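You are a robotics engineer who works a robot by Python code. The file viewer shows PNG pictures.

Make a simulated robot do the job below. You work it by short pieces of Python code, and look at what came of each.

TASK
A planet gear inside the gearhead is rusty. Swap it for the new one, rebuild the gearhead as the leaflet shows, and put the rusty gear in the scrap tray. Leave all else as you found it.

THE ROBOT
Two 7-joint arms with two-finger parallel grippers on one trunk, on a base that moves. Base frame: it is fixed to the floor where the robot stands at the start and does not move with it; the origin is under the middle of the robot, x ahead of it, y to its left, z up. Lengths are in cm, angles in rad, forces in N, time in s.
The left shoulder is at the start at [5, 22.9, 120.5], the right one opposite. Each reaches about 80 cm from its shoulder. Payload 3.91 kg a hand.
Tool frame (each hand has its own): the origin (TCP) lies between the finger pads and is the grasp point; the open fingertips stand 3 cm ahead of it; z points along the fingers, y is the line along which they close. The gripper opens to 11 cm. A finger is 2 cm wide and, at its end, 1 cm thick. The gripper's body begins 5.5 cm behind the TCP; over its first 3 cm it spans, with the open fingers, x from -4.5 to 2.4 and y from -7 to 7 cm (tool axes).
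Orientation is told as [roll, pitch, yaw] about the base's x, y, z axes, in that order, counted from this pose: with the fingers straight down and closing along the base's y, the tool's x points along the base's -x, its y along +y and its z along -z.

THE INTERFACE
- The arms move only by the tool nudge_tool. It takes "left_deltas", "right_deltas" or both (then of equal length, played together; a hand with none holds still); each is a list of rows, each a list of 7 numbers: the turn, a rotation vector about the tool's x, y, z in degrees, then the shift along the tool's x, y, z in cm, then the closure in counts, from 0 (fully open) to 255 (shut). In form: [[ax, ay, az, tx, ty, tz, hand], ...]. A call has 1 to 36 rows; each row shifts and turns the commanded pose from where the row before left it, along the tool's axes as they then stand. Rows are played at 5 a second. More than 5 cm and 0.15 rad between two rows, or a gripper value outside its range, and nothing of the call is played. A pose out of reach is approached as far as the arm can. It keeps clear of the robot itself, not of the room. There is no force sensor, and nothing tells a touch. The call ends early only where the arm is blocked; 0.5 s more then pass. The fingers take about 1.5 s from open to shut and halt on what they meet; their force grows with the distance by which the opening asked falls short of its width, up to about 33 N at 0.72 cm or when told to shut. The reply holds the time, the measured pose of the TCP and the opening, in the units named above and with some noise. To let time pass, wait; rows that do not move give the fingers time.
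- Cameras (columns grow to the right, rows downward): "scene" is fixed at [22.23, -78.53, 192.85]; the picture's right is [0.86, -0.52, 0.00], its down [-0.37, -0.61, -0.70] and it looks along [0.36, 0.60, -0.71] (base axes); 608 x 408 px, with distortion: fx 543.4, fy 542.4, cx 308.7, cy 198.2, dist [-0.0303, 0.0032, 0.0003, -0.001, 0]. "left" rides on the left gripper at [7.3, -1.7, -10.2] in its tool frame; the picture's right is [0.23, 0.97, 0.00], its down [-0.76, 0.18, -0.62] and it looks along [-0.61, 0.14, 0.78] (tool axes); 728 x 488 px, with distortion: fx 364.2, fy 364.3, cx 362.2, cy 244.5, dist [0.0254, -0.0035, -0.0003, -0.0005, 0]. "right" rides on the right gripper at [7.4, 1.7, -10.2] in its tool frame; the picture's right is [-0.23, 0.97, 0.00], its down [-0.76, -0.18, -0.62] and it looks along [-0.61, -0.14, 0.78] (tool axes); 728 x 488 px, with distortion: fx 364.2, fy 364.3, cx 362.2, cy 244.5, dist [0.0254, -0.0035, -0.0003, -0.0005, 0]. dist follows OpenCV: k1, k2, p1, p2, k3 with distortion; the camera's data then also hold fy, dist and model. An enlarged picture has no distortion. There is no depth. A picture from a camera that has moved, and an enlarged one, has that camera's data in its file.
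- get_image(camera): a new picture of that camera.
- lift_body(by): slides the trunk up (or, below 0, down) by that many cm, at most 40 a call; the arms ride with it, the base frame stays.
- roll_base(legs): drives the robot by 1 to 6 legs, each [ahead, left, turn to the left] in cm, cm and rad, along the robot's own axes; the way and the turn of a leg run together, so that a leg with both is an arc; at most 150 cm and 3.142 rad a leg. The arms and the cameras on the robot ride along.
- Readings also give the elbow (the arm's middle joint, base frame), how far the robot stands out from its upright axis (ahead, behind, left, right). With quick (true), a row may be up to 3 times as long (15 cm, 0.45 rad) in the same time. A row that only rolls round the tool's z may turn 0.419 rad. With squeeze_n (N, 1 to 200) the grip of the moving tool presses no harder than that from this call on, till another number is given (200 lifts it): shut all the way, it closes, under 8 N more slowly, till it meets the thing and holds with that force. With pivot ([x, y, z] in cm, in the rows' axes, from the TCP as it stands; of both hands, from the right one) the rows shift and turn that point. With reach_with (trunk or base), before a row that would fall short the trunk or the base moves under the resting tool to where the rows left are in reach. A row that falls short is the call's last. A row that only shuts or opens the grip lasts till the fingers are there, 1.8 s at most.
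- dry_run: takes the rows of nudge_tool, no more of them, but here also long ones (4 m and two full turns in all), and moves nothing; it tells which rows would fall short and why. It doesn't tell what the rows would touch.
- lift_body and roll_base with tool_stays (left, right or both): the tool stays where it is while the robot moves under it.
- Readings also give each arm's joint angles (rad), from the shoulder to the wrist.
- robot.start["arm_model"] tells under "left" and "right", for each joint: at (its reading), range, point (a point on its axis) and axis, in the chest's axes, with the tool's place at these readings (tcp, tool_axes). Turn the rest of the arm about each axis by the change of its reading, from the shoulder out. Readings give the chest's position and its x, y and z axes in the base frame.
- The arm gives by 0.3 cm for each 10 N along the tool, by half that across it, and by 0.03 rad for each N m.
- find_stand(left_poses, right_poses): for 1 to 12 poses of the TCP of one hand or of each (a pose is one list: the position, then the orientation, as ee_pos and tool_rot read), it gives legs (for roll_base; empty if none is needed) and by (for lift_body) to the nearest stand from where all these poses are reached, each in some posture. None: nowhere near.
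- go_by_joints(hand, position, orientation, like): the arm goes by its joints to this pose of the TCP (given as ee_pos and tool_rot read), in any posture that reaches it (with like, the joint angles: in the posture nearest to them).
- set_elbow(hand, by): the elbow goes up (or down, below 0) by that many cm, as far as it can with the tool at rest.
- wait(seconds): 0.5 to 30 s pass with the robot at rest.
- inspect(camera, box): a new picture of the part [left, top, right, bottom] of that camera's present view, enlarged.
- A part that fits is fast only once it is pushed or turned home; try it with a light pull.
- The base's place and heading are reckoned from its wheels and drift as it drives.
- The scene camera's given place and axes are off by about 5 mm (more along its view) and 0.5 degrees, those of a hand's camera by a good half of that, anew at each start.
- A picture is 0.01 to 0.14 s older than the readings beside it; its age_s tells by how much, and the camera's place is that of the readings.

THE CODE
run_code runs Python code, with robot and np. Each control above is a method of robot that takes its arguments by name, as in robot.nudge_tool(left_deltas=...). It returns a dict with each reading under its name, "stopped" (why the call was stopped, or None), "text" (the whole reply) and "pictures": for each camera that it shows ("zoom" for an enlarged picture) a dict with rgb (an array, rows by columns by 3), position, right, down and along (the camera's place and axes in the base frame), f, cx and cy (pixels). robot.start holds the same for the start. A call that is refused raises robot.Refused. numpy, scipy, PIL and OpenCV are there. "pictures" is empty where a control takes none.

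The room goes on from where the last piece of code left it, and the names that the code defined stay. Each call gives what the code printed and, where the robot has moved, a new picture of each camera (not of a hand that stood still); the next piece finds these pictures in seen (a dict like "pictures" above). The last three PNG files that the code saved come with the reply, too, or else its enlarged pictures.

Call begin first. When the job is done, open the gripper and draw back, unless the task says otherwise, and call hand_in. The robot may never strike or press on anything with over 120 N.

Request:
begin()

```text
The code runs in /workdir/runs/start0.
time: 0.0
left_ee_pos: [25.24, 14.0, 118.18]
left_tool_rot: [-0.002, -0.002, 0.001]
left_gripper_width: 11.02
left_joint angles: [2.29, 0.805, -1.604, 2.334, -0.876, 1.58, -1.616]
left_elbow: [22.28, 43.96, 135.52]
right_ee_pos: [32.87, -12.62, 109.54]
right_tool_rot: [0.002, -0.001, 0.0]
right_gripper_width: 10.96
right_joint angles: [1.386, 0.649, -1.07, 2.218, -1.452, 1.967, -1.585]
right_elbow: [30.53, -40.1, 116.8]
trunk travel left (down, up): [-42.5, 7.8]
robot x, y, heading: [0.24, -0.01, -0.005]
stands out: [37.4, 29.5, 49.8, 47.2]
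chest position: [0.08, -0.02, 120.56]
chest axes: [[1.0, 0.0, 0.0], [0.0, 1.0, 0.0], [0.0, 0.0, 1.0]]
at 0 s; pictures: scene, right, left
```

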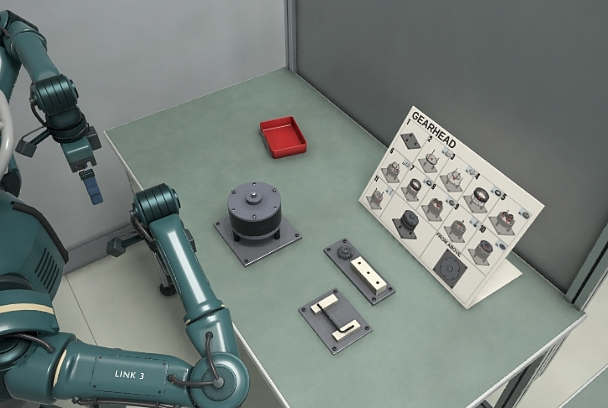

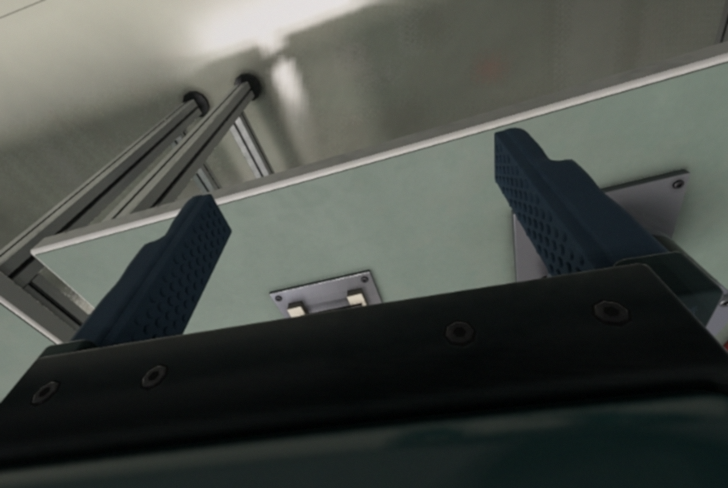

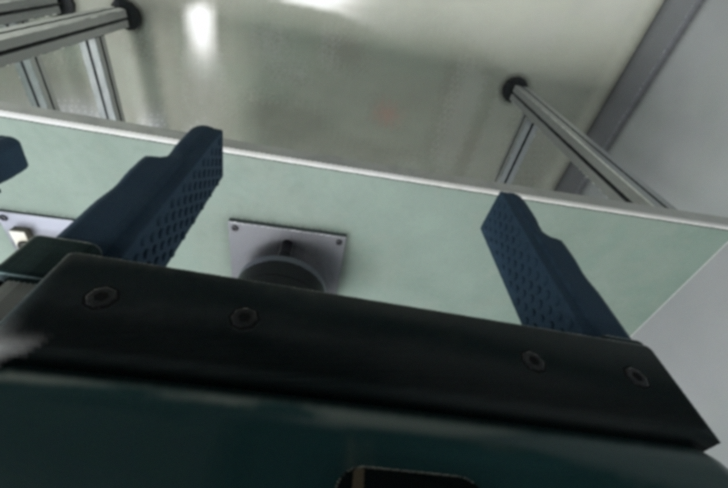

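```python
from PIL import Image
import cv2, time
def save(p,name):
    Image.fromarray(p['rgb'] if isinstance(p,dict) else p).save(name)
r=robot.inspect(camera='scene',box=[350,95,550,315]); save(r['pictures']['zoom'],'a.png'); print(r['text']); print({k:v for k,v in r['pictures']['zoom'].items() if k!='rgb'}, r['pictures']['zoom']['rgb'].shape)
r=robot.inspect(camera='scene',box=[200,165,320,275]); save(r['pictures']['zoom'],'b.png')
r=robot.inspect(camera='scene',box=[285,230,410,360]); save(r['pictures']['zoom'],'c.png')
print(robot.start['arm_model'])
print(robot.start.keys())
```

```text
1.84 times; it has an f, cx and cy of its own
{'position': array([ 22.23, -78.53, 192.85]), 'right': array([ 0.8555, -0.5178,  0.    ]), 'down': array([-0.3694, -0.6102, -0.7009]), 'along': array([ 0.3629,  0.5996, -0.7133]), 'f': 1001.9, 'cx': 41.4, 'cy': 192.1, 'age_s': 0.113} (410, 608, 3)
{'left': {'at': [2.28917, 0.80547, -1.60326, 2.33316, -0.8765, 1.57952, -1.61635], 'range': [[-1.15192, 2.96706], [-0.40143, 2.56563], [-2.56563, 2.56563], [0.03491, 2.51327], [-2.86234, 2.86234], [-2.00713, 2.00713], [-3.00197, 3.00197]], 'point': [[5.0, 16.46, 0.0], [5.0, 22.9, 0.0], [9.85, 29.61, 4.24], [22.3, 43.87, 15.04], [24.29, 34.37, 16.42], [25.26, 13.99, 16.64], [25.27, 13.98, 11.14]], 'axis': [[0.0, -1.0, 0.0], [-0.6582, 0.0, 0.7528], [-0.5215, -0.7212, -0.456], [0.6403, 0.0224, -0.7678], [-0.0477, 0.9988, -0.0106], [0.9989, 0.0477, 0.0011], [-0.0012, 0.0018, 1.0]], 'slides': [False, False, False, False, False, False, False], 'tcp': [25.28, 13.96, -2.36], 'tool_axes': [[-1.0, -0.0022, -0.0012], [-0.0022, 1.0, -0.0018], [0.0012, -0.0018, -1.0]]}, 'right': {'at': [1.38527, 0.64926, -1.06919, 2.21901, -1.45246, 1.96664, -1.58476], 'range': [[-1.15192, 2.96706], [-0.40143, 2.56563], [-2.56563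, 2.56563], [0.03491, 2.51327], [-2.86234, 2.86234], [-2.00713, 2.00713], [-3.00197, 3.00197]], 'point': [[5.0, -16.46, 0.0], [5.0, -22.9, 0.0], [12.28, -28.52, -1.37], [30.49, -40.24, -3.81], [32.6, -31.52, 0.13], [32.87, -12.71, 8.04], [32.87, -12.7, 2.54]], 'axis': [[0.0, -1.0, 0.0], [-0.1845, 0.0, -0.9828], [0.7829, -0.6045, -0.147], [-0.1239, -0.383, 0.9154], [0.0133, 0.9218, 0.3875], [-0.9999, 0.0145, -0.0004], [0.0004, 0.002, -1.0]], 'slides': [False, False, False, False, False, False, False], 'tcp': [32.88, -12.67, -10.96], 'tool_axes': [[-1.0, 0.0005, -0.0004], [0.0005, 1.0, 0.002], [0.0004, 0.002, -1.0]]}}
dict_keys(['stopped', 'text', 'time', 'left_ee_pos', 'left_tool_rot', 'left_gripper_width', 'left_joint angles', 'left_elbow', 'right_ee_pos', 'right_tool_rot', 'right_gripper_width', 'right_joint angles', 'right_elbow', 'trunk travel left (down, up)', 'robot x, y, heading', 'stands out', 'chest position', 'chest axes', 'pictures', 'arm_model'])
at 0 s; pictures: a.png, b.png, c.png
```

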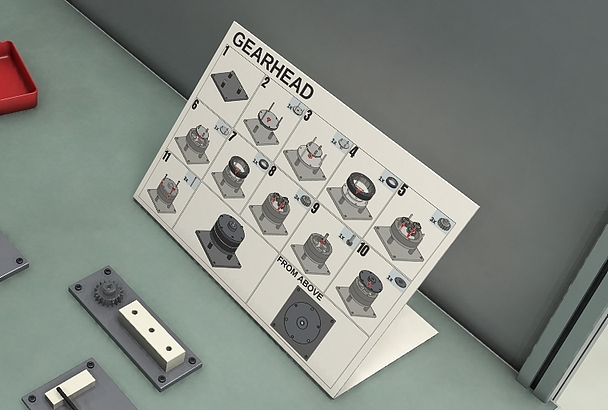

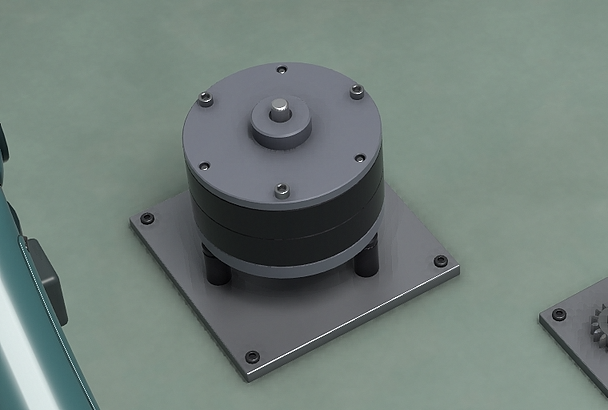

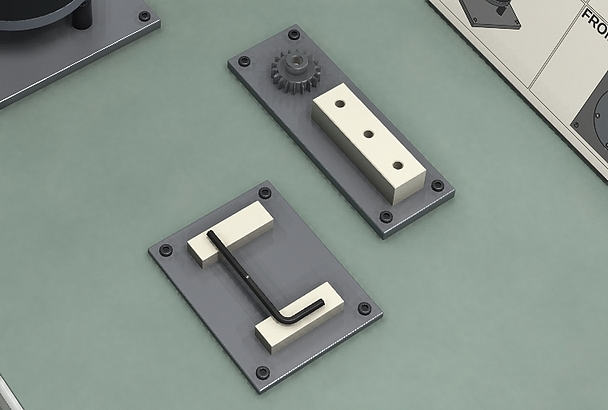

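```python
for i,b in enumerate([[385,120,485,195],[440,165,540,240],[365,150,465,225]]):
    r=robot.inspect(camera='scene',box=b); save(r['pictures']['zoom'],f'a{i}.png')
```

```text
at 0 s; pictures: a0.png, a1.png, a2.png
```

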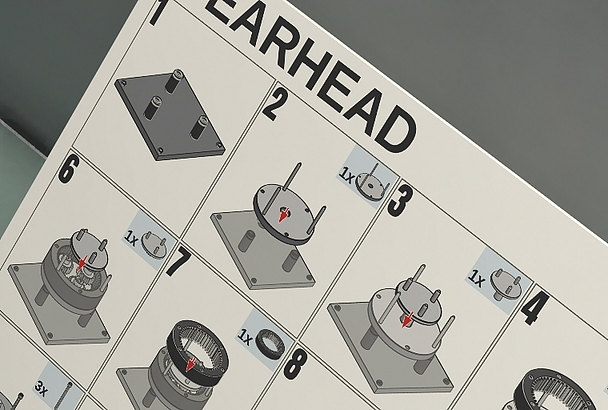

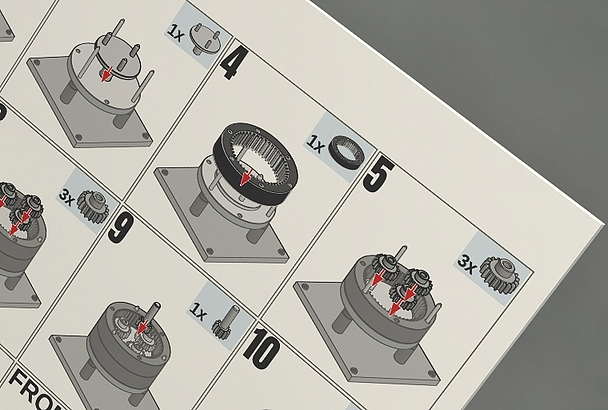

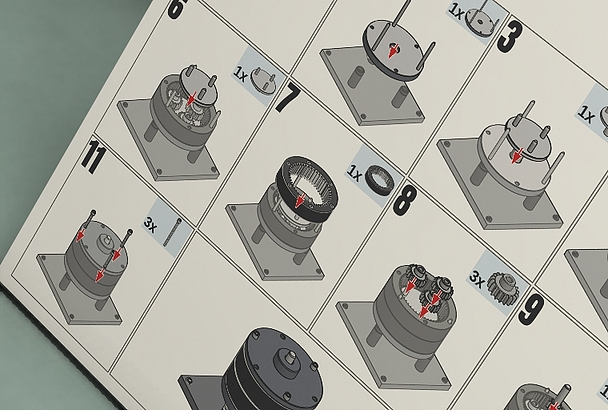

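```python
for i,b in enumerate([[415,205,515,290],[360,180,450,250],[220,175,290,225]]):
    r=robot.inspect(camera='scene',box=b); save(r['pictures']['zoom'],f'a{i}.png')
```

```text
at 0 s; pictures: a0.png, a1.png, a2.png
```

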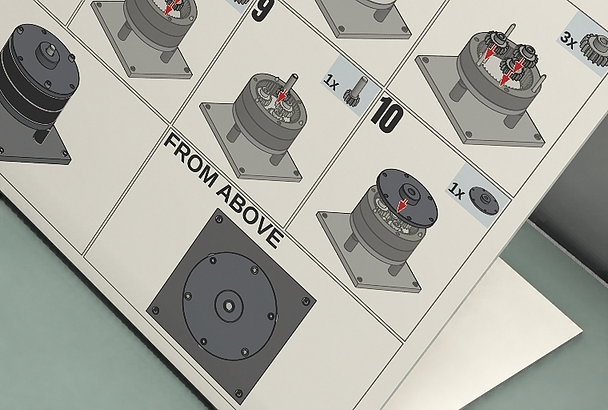

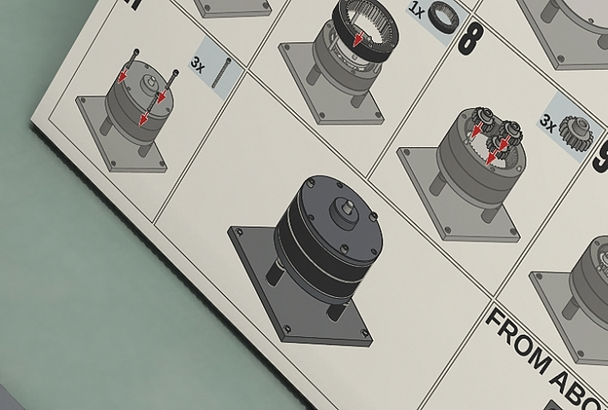

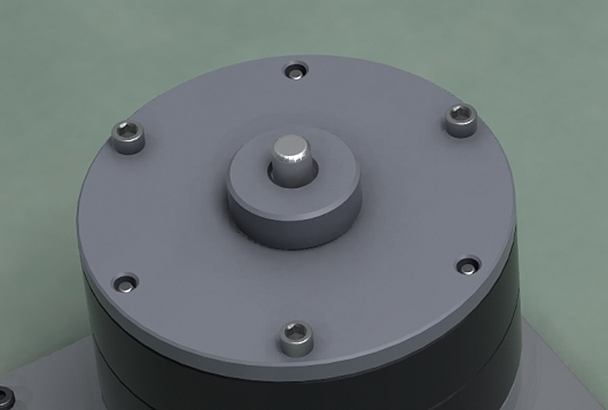

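```python
from scipy.spatial.transform import Rotation as Rot
np.set_printoptions(precision=3,suppress=True,linewidth=160)
R0=np.diag([-1.,1,-1])
def rpy2R(rpy): return Rot.from_euler('xyz',rpy).as_matrix()@R0
def R2rpy(R): return Rot.from_matrix(R@R0.T).as_euler('xyz')
def Kof(p):
    return np.array([[p['f'],0,p['cx']],[0,p.get('fy',p['f']),p['cy']],[0,0,1.]]), np.array(p.get('dist',[0,0,0,0,0]),float)
def camR(p):
    M=np.array([p['right'],p['down'],p['along']],float).T
    u,s,vt=np.linalg.svd(M); return u@vt
def ray(p,uv):
    K,D=Kof(p)
    x=cv2.undistortPoints(np.array([[uv]],float),K,D)[0,0]
    d=camR(p)@np.array([x[0],x[1],1.]); return np.array(p['position'],float),d/np.linalg.norm(d)
def onz(p,uv,z):
    o,d=ray(p,uv); return o+d*(z-o[2])/d[2]
def proj(p,P):
    K,D=Kof(p); P=np.atleast_2d(P).astype(float)
    Q=(P-np.array(p['position']))@camR(p)
    return cv2.projectPoints(Q,np.zeros(3),np.zeros(3),K,D)[0][:,0]
def tri(obs):
    A=np.zeros((3,3));b=np.zeros(3);rs=[ray(p,uv) for p,uv in obs]
    for o,d in rs:
        M=np.eye(3)-np.outer(d,d);A+=M;b+=M@o
    X=np.linalg.solve(A,b)
    return X,[round(float(np.linalg.norm(np.cross(X-o,d))),3) for o,d in rs]
S=robot.start['pictures']
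print({k:v for k,v in S['left'].items() if k!='rgb'})
zb=robot.inspect(camera='scene',box=[200,165,320,275])['pictures']['zoom']
zc=robot.inspect(camera='scene',box=[285,230,410,360])['pictures']['zoom']
print(tri([(zb,(147,218)),(S['left'],(339,241))]))
print(tri([(zb,(252,357)),(S['left'],(235,227)),(S['right'],(678,184))]))
print(tri([(zc,(165,250)),(S['right'],(364,279))]))
print(tri([(zc,(262,372)),(S['right'],(279,298))]))
```

```text
{'position': array([ 17.82,  12.16, 128.3 ]), 'right': array([-0.229,  0.974, -0.002]), 'down': array([0.761, 0.18 , 0.624]), 'along': array([ 0.607,  0.141, -0.782]), 'f': 364.2, 'cx': 362.2, 'cy': 244.5, 'fy': 364.3, 'dist': array([ 0.025, -0.004, -0.   , -0.001,  0.   ]), 'model': 'radial', 'age_s': 0.036}
(array([51.439, 16.392, 85.186]), [0.02, 0.02])
(array([48.139,  3.839, 91.143]), [6.512, 1.232, 7.261])
(array([ 57.336, -18.332,  85.612]), [0.316, 0.316])
(array([ 58.14 , -30.283,  85.532]), [0.374, 0.374])
at 0 s; pictures: 011_zoom.png, 012_zoom.png
```

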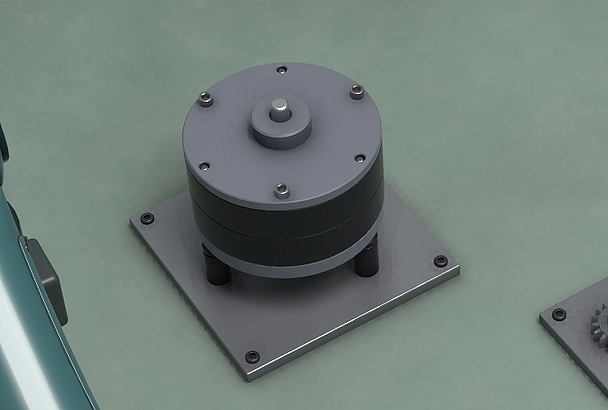

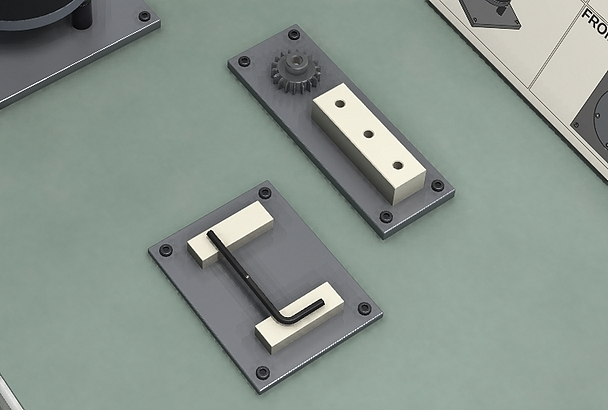

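```python
sc=S['scene']
print(tri([(zb,(252,357)),(S['left'],(235,227))]))
for n,uv in dict(b1=(147,218),b2=(252,357),b3=(441,261)).items(): print(n,onz(zb,uv,85.3))
for n,uv in dict(k1=(165,250),k2=(262,372),k3=(365,308),k4=(265,192),g1=(245,61),g2=(294,35),g3=(386,216),g4=(437,185)).items(): print(n,onz(zc,uv,85.3))
for z in [94,96,98,100]: print(z,onz(zb,(280,104),z),onz(zb,(282,189),z),onz(zb,(206,97),z),onz(zb,(357,90),z))
for n,uv in dict(t1=(104,131),t2=(288,68),t3=(585,316),t4=(290,407),tray1=(261,125),tray2=(292,118),tray3=(307,151),tray4=(274,158),lf1=(359,199),lf2=(467,309),lf3=(523,272)).items(): print(n,onz(sc,uv,84.3))
print(onz(zc,(297,62),87.5),onz(zc,(368,134),88),onz(zc,(211,233),87.5),onz(zc,(284,322),87.5),onz(zc,(323,302),87.5))
```

```text
(array([52.251,  1.215, 85.297]), [0.054, 0.054])
b1 [51.392 16.273 85.3  ]
b2 [52.201  1.171 85.3  ]
b3 [67.323  1.911 85.3  ]
k1 [ 57.172 -18.417  85.3  ]
k2 [ 57.879 -30.433  85.3  ]
k3 [ 66.964 -30.018  85.3  ]
k4 [ 66.29  -17.937  85.3  ]
g1 [71.878 -6.416 85.3  ]
g2 [76.808 -6.193 85.3  ]
g3 [ 72.87  -24.444  85.3  ]
g4 [ 77.842 -24.182  85.3  ]
94 [61.345 13.536 94.   ] [57.8    6.321 94.   ] [57.255 16.817 94.   ] [66.576 11.986 94.   ]
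96 [60.553 11.673 96.   ] [57.08   4.604 96.   ] [56.546 14.888 96.   ] [65.679 10.155 96.   ]
98 [59.762  9.81  98.   ] [56.36   2.888 98.   ] [55.837 12.959 98.   ] [64.782  8.323 98.   ]
100 [ 58.97    7.947 100.   ] [ 55.641   1.171 100.   ] [ 55.129  11.03  100.   ] [ 63.884   6.492 100.   ]
t1 [37.043 72.542 84.3  ]
t2 [105.755  74.133  84.3  ]
t3 [112.573 -53.532  84.3  ]
t4 [ 43.263 -36.447  84.3  ]
tray1 [81.48  49.121 84.3  ]
tray2 [91.906 47.156 84.3  ]
tray3 [87.53  30.362 84.3  ]
tray4 [77.324 32.741 84.3  ]
lf1 [89.336  5.162 84.3  ]
lf2 [ 90.312 -37.637  84.3  ]
lf3 [109.682 -36.866  84.3  ]
[ 74.341 -10.116  87.5  ] [ 74.793 -19.081  88.   ] [ 60.063 -20.141  87.5  ] [ 60.564 -28.987  87.5  ] [ 63.796 -29.086  87.5  ]
at 0 s; pictures: none, as the robot has not moved
```

```python
last={'r':robot.start}
grip={'left':0,'right':0}
def meas(h,r=None):
    r=r or last['r']; return np.array(r[h+'_ee_pos'],float), rpy2R(r[h+'_tool_rot'])
cmd={h:meas(h) for h in ('left','right')}
def W(w): return int(round(np.clip(255*(1-w/11.),0,255)))
def rows_to(p0,Ra,p1,Rb,g,step=3.0,astep=0.12,n=None):
    rv=Rot.from_matrix(Ra.T@Rb).as_rotvec(); ang=np.linalg.norm(rv)
    if ang>1e-6 and abs(rv[2])/ang>0.99999 and astep>=0.12 and np.linalg.norm(p1-p0)<1e-6: astep=0.35
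    n=n or max(1,int(np.ceil(np.linalg.norm(p1-p0)/step-1e-9)),int(np.ceil(ang/astep-1e-9)))
    rows=[];R=Ra.copy();dR=Rot.from_rotvec(rv/n).as_matrix()
    for i in range(n):
        t=R.T@((p1-p0)/n); rows.append(list(np.degrees(rv/n))+list(t)+[g]); R=R@dR
    return rows
def apply_rows(p,R,rows):
    p=p.copy();R=R.copy()
    for w in rows:
        p=p+R@np.array(w[3:6]);R=R@Rot.from_rotvec(np.radians(w[:3])).as_matrix()
    return p,R
def report(h):
    p,R=meas(h);pc,Rc=cmd[h]
    print(h,'p',p,'rpy',R2rpy(R),'err',p-pc,'aerr',Rot.from_matrix(R@Rc.T).as_rotvec(),'w',last['r'][h+'_gripper_width'],'q',np.array(last['r'][h+'_joint angles']))
def play(h,rows,**kw):
    for i in range(0,len(rows),36):
        ch=[[float(x) for x in w[:6]]+[int(w[6])] for w in rows[i:i+36]]
        r=robot.nudge_tool(**{h+'_deltas':ch},**kw); last['r']=r
        cmd[h]=apply_rows(*cmd[h],ch); grip[h]=ch[-1][6]
        if r['stopped']:
            print('STOPPED',r['stopped'],'|',r['text'][:400]); cmd[h]=meas(h); return False
    return True
def move(h,p=None,R=None,g=None,step=3.0,astep=0.12,quiet=False,**kw):
    p0,Ra=cmd[h]; p=p0 if p is None else np.array(p,float); R=Ra if R is None else (rpy2R(R) if np.shape(R)==(3,) else R)
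    ok=play(h,rows_to(p0,Ra,p,R,grip[h] if g is None else g,step,astep),**kw)
    if not quiet: report(h)
    return ok
def rel(h,d,**kw): return move(h,cmd[h][0]+np.array(d,float),**kw)
def setgrip(h,c,**kw):
    ok=play(h,[[0,0,0,0,0,0,c]],**kw); print(h,'width',last['r'][h+'_gripper_width']); return ok
def snap(cam,name=None):
    p=robot.get_image(camera=cam)['pictures'][cam]
    if name: save(p,name)
    return p
def zoom(cam,box,name=None):
    p=robot.inspect(camera=cam,box=[int(round(x)) for x in box])['pictures']['zoom']
    if name: save(p,name)
    return p
move('left',[59,9,116],[0,0,0])
print(last['r']['text'])
move('right',[62,-24,102],[0,0,0])
print(last['r'].keys(), last['r']['pictures'].keys())
```

```text
left p [ 59.06   9.04 115.84] rpy [-0.002  0.003  0.   ] err [ 0.06  0.04 -0.16] aerr [-0.002  0.003  0.   ] w 11.02 q [ 1.906  0.152 -1.763  0.815 -1.232  1.7   -2.487]
time: 2.9
left_ee_pos: [59.06, 9.04, 115.84]
left_tool_rot: [-0.002, 0.003, 0.0]
left_gripper_width: 11.02
left_joint angles: [1.906, 0.152, -1.763, 0.815, -1.232, 1.7, -2.487]
left_elbow: [34.25, 25.81, 130.22]
right_ee_pos: [32.87, -12.62, 109.54]
right_tool_rot: [0.002, -0.001, 0.0]
right_gripper_width: 10.96
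right_joint angles: [1.386, 0.649, -1.07, 2.218, -1.452, 1.967, -1.585]
right_elbow: [30.53, -40.1, 116.8]
left joints allow a turn about the tool's z of: [0.524, -5.585]
trunk travel left (down, up): [-42.5, 7.8]
robot x, y, heading: [0.24, -0.01, -0.005]
stands out: [63.8, 29.5, 32.5, 47.2]
chest position: [0.08, -0.02, 120.56]
chest axes: [[1.0, 0.0, 0.0], [0.0, 1.0, 0.0], [0.0, 0.0, 1.0]]
right p [ 61.84 -24.27 101.91] rpy [ 0.003  0.005 -0.   ] err [-0.16 -0.27 -0.09] aerr [ 0.003  0.005 -0.   ] w 10.96 q [ 1.494  0.454 -1.398  0.881 -1.709  1.635 -2.723]
dict_keys(['stopped', 'text', 'time', 'left_ee_pos', 'left_tool_rot', 'left_gripper_width', 'left_joint angles', 'left_elbow', 'right_ee_pos', 'right_tool_rot', 'right_gripper_width', 'right_joint angles', 'right_elbow', "right joints allow a turn about the tool's z of", 'trunk travel left (down, up)', 'robot x, y, heading', 'stands out', 'chest position', 'chest axes', 'pictures']) dict_keys([])
at 6 s; pictures: scene, right, left
```

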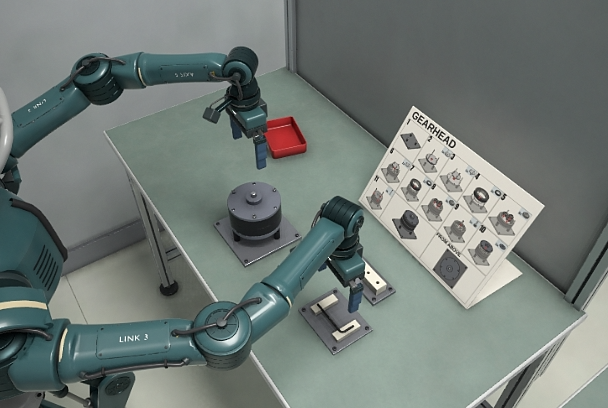

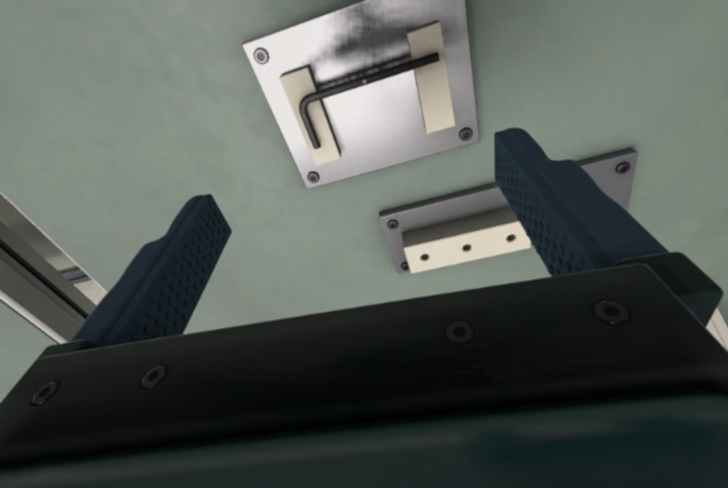

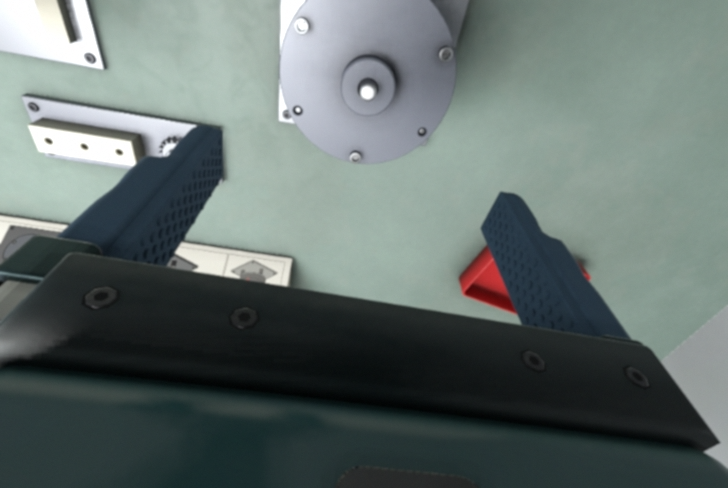

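```python
print(robot.find_stand(left_poses=[[59.4,9.1,98,0,0,0],[83,39,92,0,0,0],[59.4,9.1,110,0,0,0]],right_poses=[[59.4,9.1,98,0,0,0],[60,-25,88,0,0,0],[75,-19,95,0,0,0],[74,-10,88,0,0,0]])['text'])
pL0=snap('left');pR0=snap('right')
z1=zoom('right',[260,20,460,160],'a.png')
z2=zoom('left',[270,0,470,170],'b.png')
z3=zoom('scene',[0,200,250,408],'c.png')
```

```text
legs: [[22.5, 7.5, 0.0]]
by: 0.0
at 6 s; pictures: scene, a.png, b.png, c.png
```

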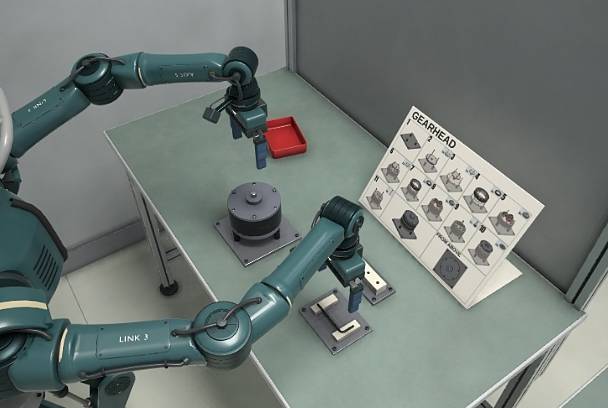

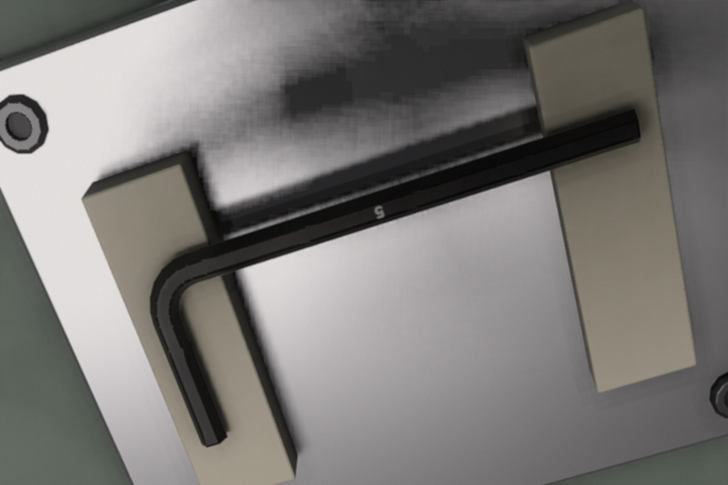

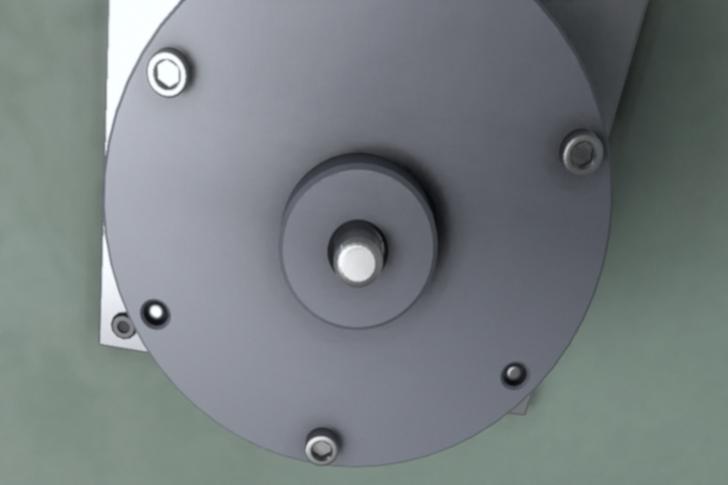

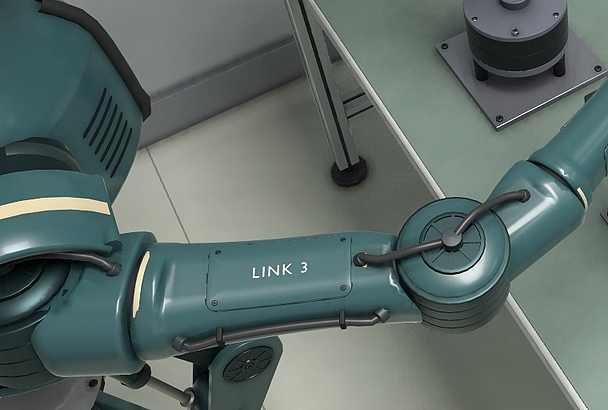

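```python
move('left',[40,16,116],[0,0,0]); move('right',[40,-24,110],[0,0,0])
r=robot.roll_base(legs=[[20,2,0]]); last['r']=r; print(r['text'])
cmd={h:meas(h) for h in ('left','right')}
```

```text
left p [ 40.16  15.96 115.87] rpy [-0.003 -0.006  0.001] err [ 0.16 -0.04 -0.13] aerr [-0.003 -0.006  0.001] w 11.02 q [ 2.079  0.749 -1.712  1.909 -1.157  1.642 -1.988]
right p [ 40.17 -24.12 110.09] rpy [ 0.004 -0.003 -0.002] err [ 0.17 -0.12  0.09] aerr [ 0.004 -0.003 -0.002] w 10.96 q [ 1.543  0.99  -1.244  2.007 -1.456  1.848 -2.11 ]
time: 11.3
left_ee_pos: [59.84, 18.22, 115.97]
left_tool_rot: [-0.002, 0.0, 0.009]
left_gripper_width: 11.02
left_joint angles: [2.077, 0.745, -1.712, 1.906, -1.155, 1.642, -1.991]
left_elbow: [45.71, 44.71, 131.97]
right_ee_pos: [60.03, -21.69, 109.96]
right_tool_rot: [0.003, 0.0, 0.004]
right_gripper_width: 10.96
right_joint angles: [1.541, 0.988, -1.244, 2.005, -1.456, 1.848, -2.112]
right_elbow: [43.39, -45.55, 120.53]
trunk travel left (down, up): [-42.5, 7.8]
robot x, y, heading: [19.22, 2.41, 0.01]
stands out: [44.9, 29.5, 48.7, 54.5]
chest position: [19.72, 1.99, 120.55]
chest axes: [[1.0, 0.0062, -0.0004], [-0.0062, 1.0, 0.0001], [0.0004, -0.0001, 1.0]]
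at 11 s; pictures: scene, right, left
```

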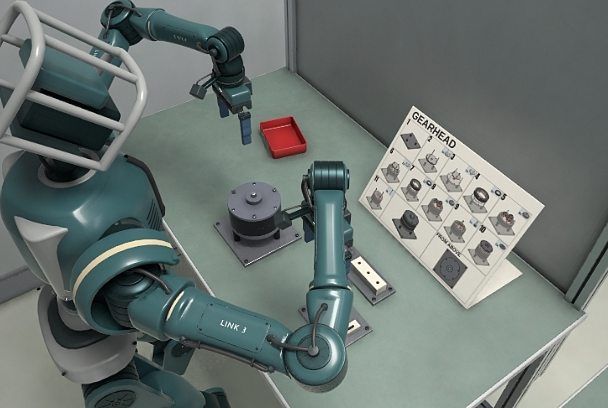

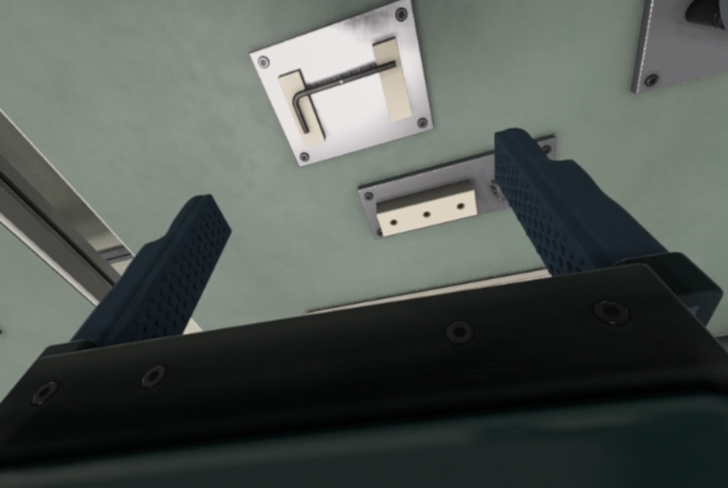

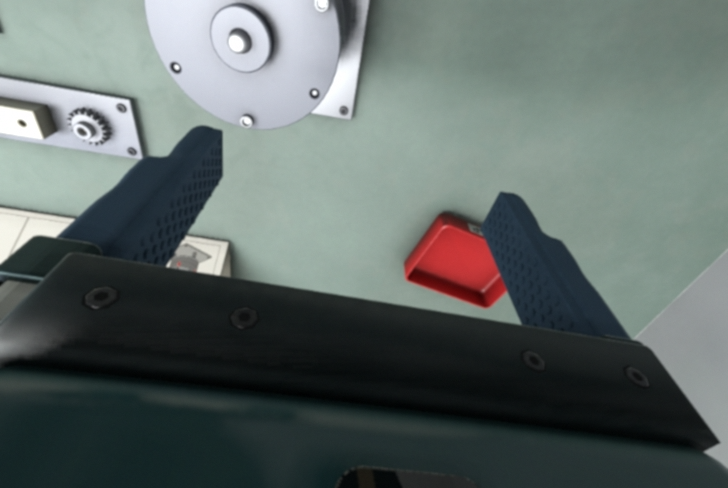

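```python
P=[];
for i in range(8):
    r=robot.wait(seconds=0.5); last['r']=r
    P.append(list(r['right_ee_pos'])+list(r['right_tool_rot'])+list(r['left_ee_pos'])+list(r['left_tool_rot']))
P=np.array(P);print(P)
for i in range(3):
    r=robot.get_image(camera='right'); p=r['pictures']['right']; print(r.keys()) if i==0 else None
    print([np.array(p[k]).tolist() for k in ('position','right','down','along')])
for i in range(3):
    r=robot.inspect(camera='right',box=[280,40,402,122]); p=r['pictures']['zoom']; print(r.keys(),r['text']) if i==0 else None
    print([np.array(p[k]).tolist() for k in ('position','right','down','along','f','cx','cy')])
import os; print(os.listdir('.'))
```

```text
[[ 60.05  -21.68  109.99    0.003   0.      0.004  59.86   18.24  115.99   -0.002  -0.001   0.009]
 [ 60.05  -21.68  109.99    0.003   0.      0.004  59.86   18.24  115.99   -0.002  -0.001   0.009]
 [ 60.05  -21.68  109.99    0.003   0.      0.004  59.86   18.24  115.99   -0.002  -0.001   0.009]
 [ 60.05  -21.68  109.99    0.003   0.      0.004  59.86   18.24  115.99   -0.002  -0.001   0.009]
 [ 60.05  -21.68  109.99    0.003   0.      0.004  59.86   18.24  115.99   -0.002  -0.001   0.009]
 [ 60.05  -21.68  109.99    0.003   0.      0.004  59.86   18.24  115.99   -0.002  -0.001   0.009]
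 [ 60.05  -21.68  109.99    0.003   0.      0.004  59.86   18.24  115.99   -0.002  -0.001   0.009]
 [ 60.05  -21.68  109.99    0.003   0.      0.004  59.86   18.24  115.99   -0.002  -0.001   0.009]]
dict_keys(['stopped', 'text', 'taken', 'pictures'])
[[52.73, -20.2, 120.27], [0.2224, 0.9749, 0.0007], [0.7633, -0.1745, 0.6222], [0.6067, -0.1378, -0.7829]]
[[52.73, -20.2, 120.27], [0.2224, 0.9749, 0.0007], [0.7633, -0.1745, 0.6222], [0.6067, -0.1378, -0.7829]]
[[52.73, -20.2, 120.27], [0.2224, 0.9749, 0.0007], [0.7633, -0.1745, 0.6222], [0.6067, -0.1378, -0.7829]]
dict_keys(['stopped', 'text', '5.99 times; it has an f, cx and cy of its own', 'pictures']) 5.99 times; it has an f, cx and cy of its own
[[52.73, -20.2, 120.27], [0.2224, 0.9749, 0.0007], [0.7633, -0.1745, 0.6222], [0.6067, -0.1378, -0.7829], 2183.0, 490.2, 1215.7]
[[52.73, -20.2, 120.27], [0.2224, 0.9749, 0.0007], [0.7633, -0.1745, 0.6222], [0.6067, -0.1378, -0.7829], 2183.0, 490.2, 1215.7]
[[52.73, -20.2, 120.27], [0.2224, 0.9749, 0.0007], [0.7633, -0.1745, 0.6222], [0.6067, -0.1378, -0.7829], 2183.0, 490.2, 1215.7]
['a1.png', 'now.json', '.link', 'a2.png', '.new', 'a.png', '.mark', 'c.png', '.shown', 'a0.png', 'printed.txt', 'pics', 'b.png']
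at 15 s; pictures: scene, 038_zoom.png, 039_zoom.png, 040_zoom.png
```

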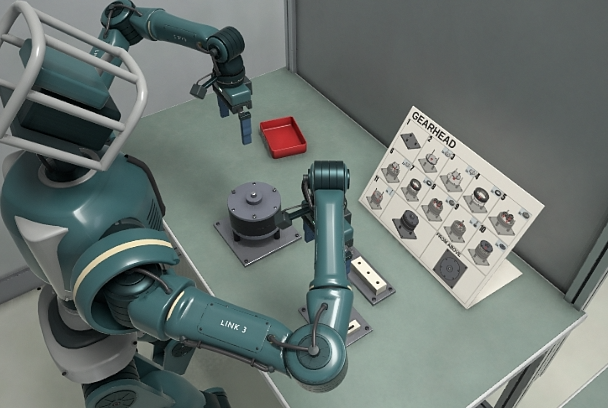

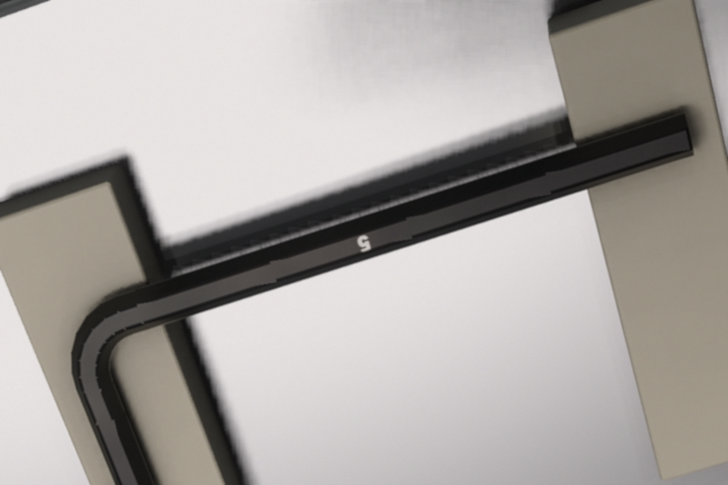

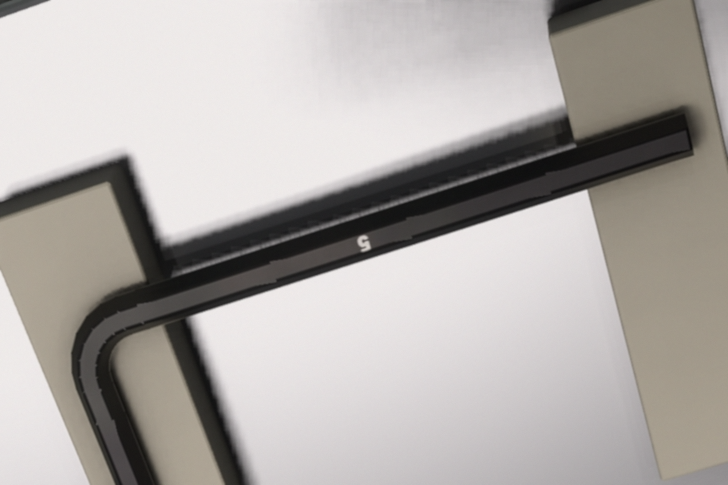

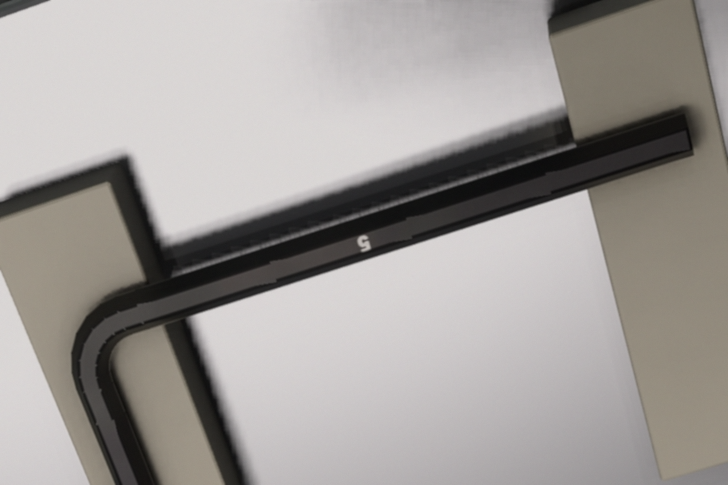

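```python
def settle(t=0.5):
    last['r']=robot.wait(seconds=t)
def Tcam(p):
    return np.array(p['position'],float),camR(p)
hp,hR=meas('right'); cp,cR=Tcam(snap('right')); print('right mount',hR.T@(cp-hp)); print(hR.T@cR)
MOUNT0={'right':(hR.T@(cp-hp),hR.T@cR)}
hp,hR=meas('left'); cp,cR=Tcam(snap('left')); print('left mount',hR.T@(cp-hp)); print(hR.T@cR)
MOUNT0['left']=(hR.T@(cp-hp),hR.T@cR)
move('left',[56,38,116],[0,0,0])
move('right',[58,9,107],[0,0,0]); settle(); report('right')
print(last['r']['text'])
p=snap('right')
print(proj(p,[[59.4,9.1,97]]))
```

```text
right mount [  7.314   1.54  -10.275]
[[-0.226 -0.763 -0.606]
 [ 0.974 -0.176 -0.143]
 [ 0.002 -0.623  0.782]]
left mount [  7.423  -1.493 -10.154]
[[ 0.226 -0.762 -0.607]
 [ 0.974  0.177  0.141]
 [-0.    -0.623  0.782]]
left p [ 55.99  38.12 115.96] rpy [0.002 0.001 0.003] err [-0.01  0.12 -0.04] aerr [0.002 0.001 0.003] w 11.02 q [ 2.108  1.321 -1.695  1.972 -1.285  1.881 -2.459]
right p [ 58.03   9.15 107.32] rpy [0.001 0.    0.004] err [0.03 0.15 0.32] aerr [0.001 0.    0.004] w 10.96 q [ 1.618  0.063 -1.431  1.616 -1.515  1.712 -1.58 ]
right p [ 58.03   9.14 107.32] rpy [0.003 0.    0.004] err [0.03 0.14 0.32] aerr [0.003 0.    0.004] w 10.96 q [ 1.618  0.065 -1.429  1.62  -1.517  1.71  -1.58 ]
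time: 20.5
left_ee_pos: [55.99, 38.1, 115.96]
left_tool_rot: [0.002, 0.001, 0.003]
left_gripper_width: 11.02
left_joint angles: [2.173, 1.312, -1.759, 1.967, -1.271, 1.874, -2.461]
left_elbow: [32.51, 54.4, 125.79]
right_ee_pos: [58.03, 9.14, 107.32]
right_tool_rot: [0.003, 0.0, 0.004]
right_gripper_width: 10.96
right_joint angles: [1.618, 0.065, -1.429, 1.62, -1.517, 1.71, -1.58]
right_elbow: [55.72, -20.86, 121.95]
trunk travel left (down, up): [-42.5, 7.8]
robot x, y, heading: [19.74, 1.71, 0.004]
stands out: [42.8, 29.5, 58.7, 29.5]
chest position: [19.62, 2.13, 120.22]
chest axes: [[1.0, 0.0062, 0.0], [-0.0062, 1.0, 0.0001], [0.0, -0.0001, 1.0]]
[[367.423 145.22 ]]
at 20 s; pictures: scene, right, left
```

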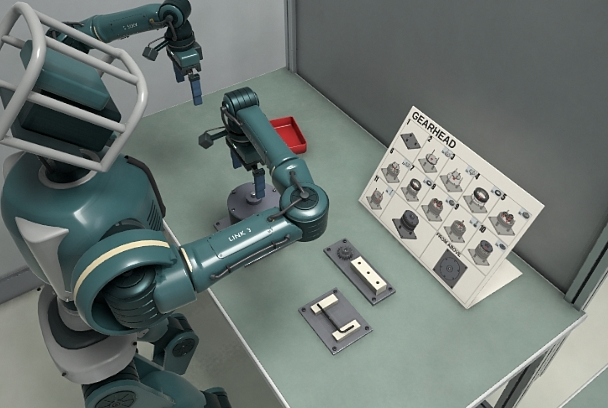

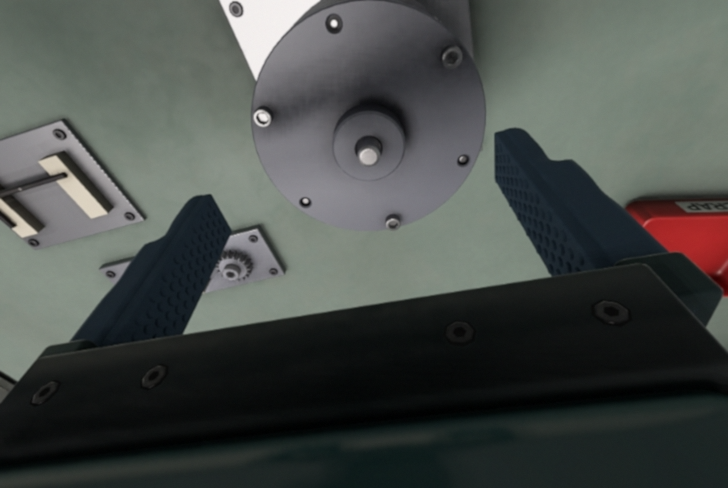

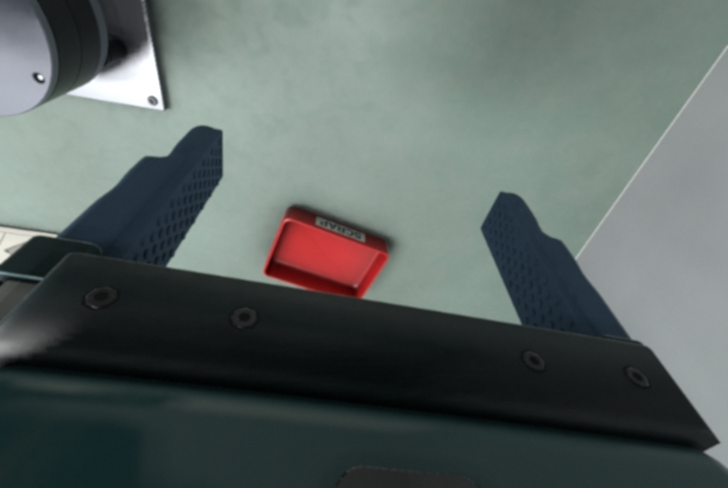

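```python
def zoomat(cam,P,pic=None,half=61,name=None):
    pic=pic or snap(cam); u,v=proj(pic,P)[0]
    hw=half;hh=half*488/728
    u=np.clip(u,hw,728-hw);v=np.clip(v,hh,488-hh)
    return zoom(cam,[u-hw,v-hh,u+hw,v+hh],name)
VIEWS={'left':[],'right':[]}
p=snap('right')
feat0=[(262,117),(451,55),(393,221),(334,23),(463,159),(305,201)]
F=[onz(p,uv,97.3 if i<3 else 96.8) for i,uv in enumerate(feat0)]+[onz(p,(368,155),99.8)]
print(np.array(F))
def collect(h):
    settle(1.0); p=snap(h); hp,hR=meas(h); cp,cR=Tcam(p)
    zs=[zoomat(h,f,p) for f in F]
    VIEWS[h].append(dict(hp=hp,hR=hR,pic=p,z=zs,cmd=cmd[h],q=last['r'][h+'_joint angles']))
    print('mount',hR.T@(cp-hp),Rot.from_matrix(MOUNT0[h][1].T@hR.T@cR).as_rotvec(),'err',hp-cmd[h][0],Rot.from_matrix(hR@cmd[h][1].T).as_rotvec(),'q7',last['r'][h+'_joint angles'][6])
t0=time.time();collect('right');print(time.time()-t0)
move('right',None,[0,0,-0.5]); print([l for l in last['r']['text'].split('\n') if 'allow' in l])
v=VIEWS['right'][0]
save(v['z'][0],'a.png');save(v['z'][1],'b.png');save(v['z'][3],'c.png')
```

```text
[[56.4    3.797 97.3  ]
 [55.615 14.187 97.3  ]
 [64.886  9.665 97.3  ]
 [53.06   8.821 96.8  ]
 [61.655 14.586 96.8  ]
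 [62.35   4.229 96.8  ]
 [58.74   9.236 99.8  ]]
mount [  7.304   1.64  -10.175] [-0.     0.002  0.   ] err [0.03 0.13 0.32] [0.003 0.    0.004] q7 -1.58
13.428952693939209
right p [ 57.92   8.98 107.16] rpy [ 0.001  0.    -0.501] err [-0.08 -0.02  0.16] aerr [ 0.001 -0.    -0.001] w 10.96 q [ 1.623  0.068 -1.442  1.623 -1.511  1.7   -1.072]
["right joints allow a turn about the tool's z of: [4.014, -1.92]"]
at 22 s; pictures: scene, right, a.png, b.png, c.png
```

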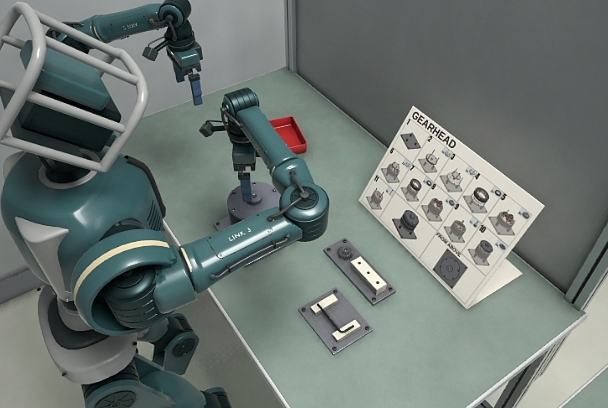

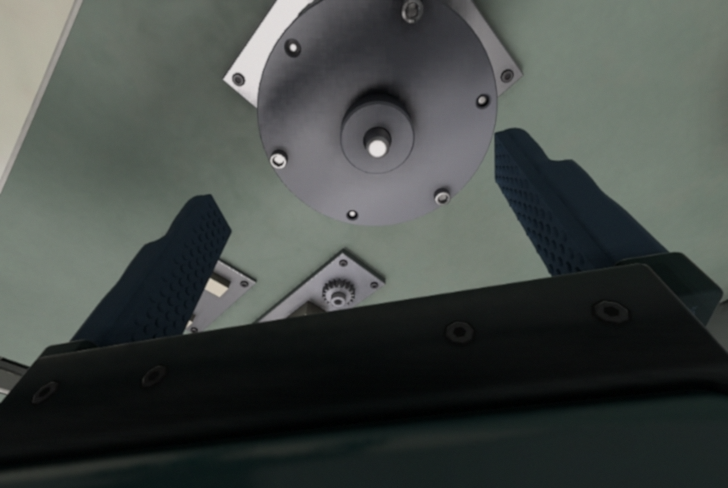

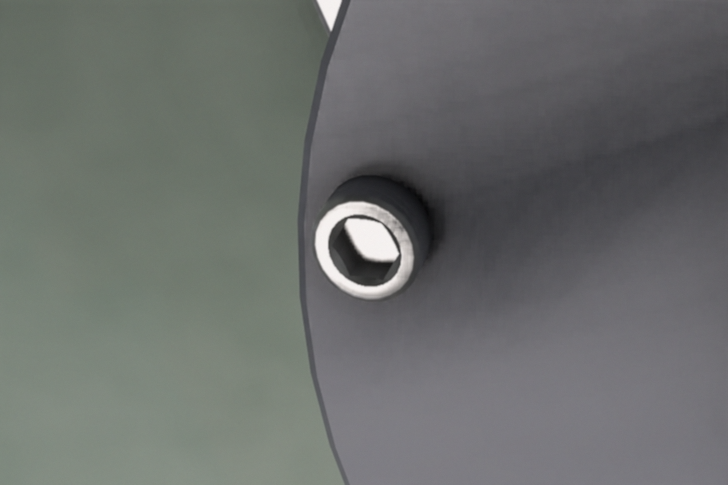

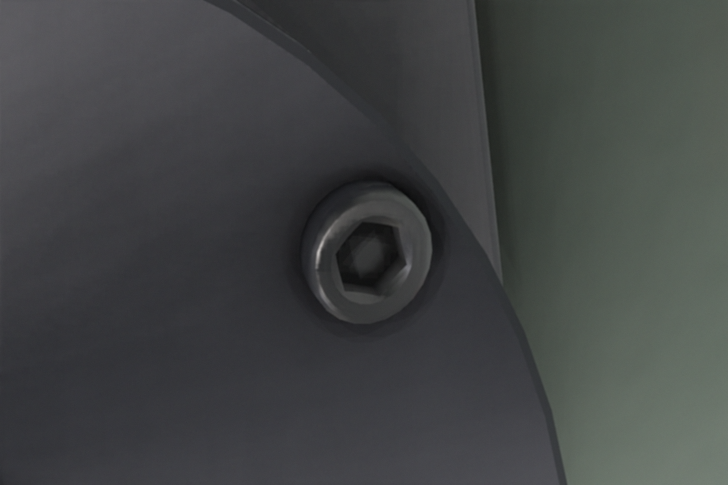

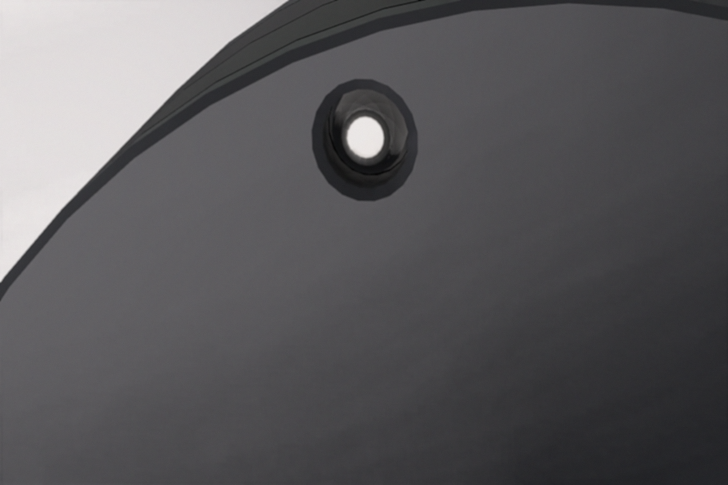

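```python
C0=np.array([59.0,9.2])
def Rz(a): return Rot.from_rotvec([0,0,a]).as_matrix()
def viewpose(h,yaw,z,tilt=0.,side=0.,back=1.5):
    R=Rz(yaw)@Rot.from_euler('xy',[side,tilt]).as_matrix()@R0
    T=np.array([C0[0],C0[1],97.])
    p=T-R[:,2]*(z-97)+R[:,0]*back
    return p,R
def yawto(h,y0,y1):
    n=max(1,int(np.ceil(abs(y1-y0)/1.5)))
    for i in range(n): move(h,None,Rz((y1-y0)/n)@cmd[h][1],quiet=True)
for yaw,z,tilt,side in [(1.0,108,0,0),(-0.3,110,0.35,0.2),(-1.2,107.5,0,0),(-2.2,109,0.2,-0.2),(-3.1,107.5,0,0),(-4.1,108,0,0)]:
    ok=move('right',*viewpose('right',yaw,z,tilt,side),quiet=True)
    if not ok: break
    collect('right')
```

```text
mount [  7.32    1.588 -10.188] [-0.     0.002  0.001] err [ 0.04  -0.148  0.09 ] [-0.003  0.002 -0.001] q7 -2.583
mount [  7.259   1.681 -10.271] [0.002 0.001 0.003] err [0.076 0.032 0.037] [-0.004 -0.002  0.003] q7 -1.492
mount [  7.288   1.68  -10.285] [ 0.     0.001 -0.   ] err [-0.066 -0.018  0.18 ] [-0.002 -0.001  0.001] q7 -0.403
mount [  7.449   1.893 -10.164] [0.    0.002 0.002] err [-0.088 -0.067  0.056] [-0.001  0.003 -0.003] q7 0.466
mount [  7.417   1.682 -10.257] [0.    0.    0.001] err [ 0.021 -0.132  0.12 ] [-0.003  0.003  0.   ] q7 1.415
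mount [  7.398   1.73  -10.012] [0.    0.001 0.001] err [-0.012 -0.033  0.2  ] [0.002 0.002 0.001] q7 2.419
at 43 s; pictures: scene, right, 118_zoom.png, 119_zoom.png, 120_zoom.png
```

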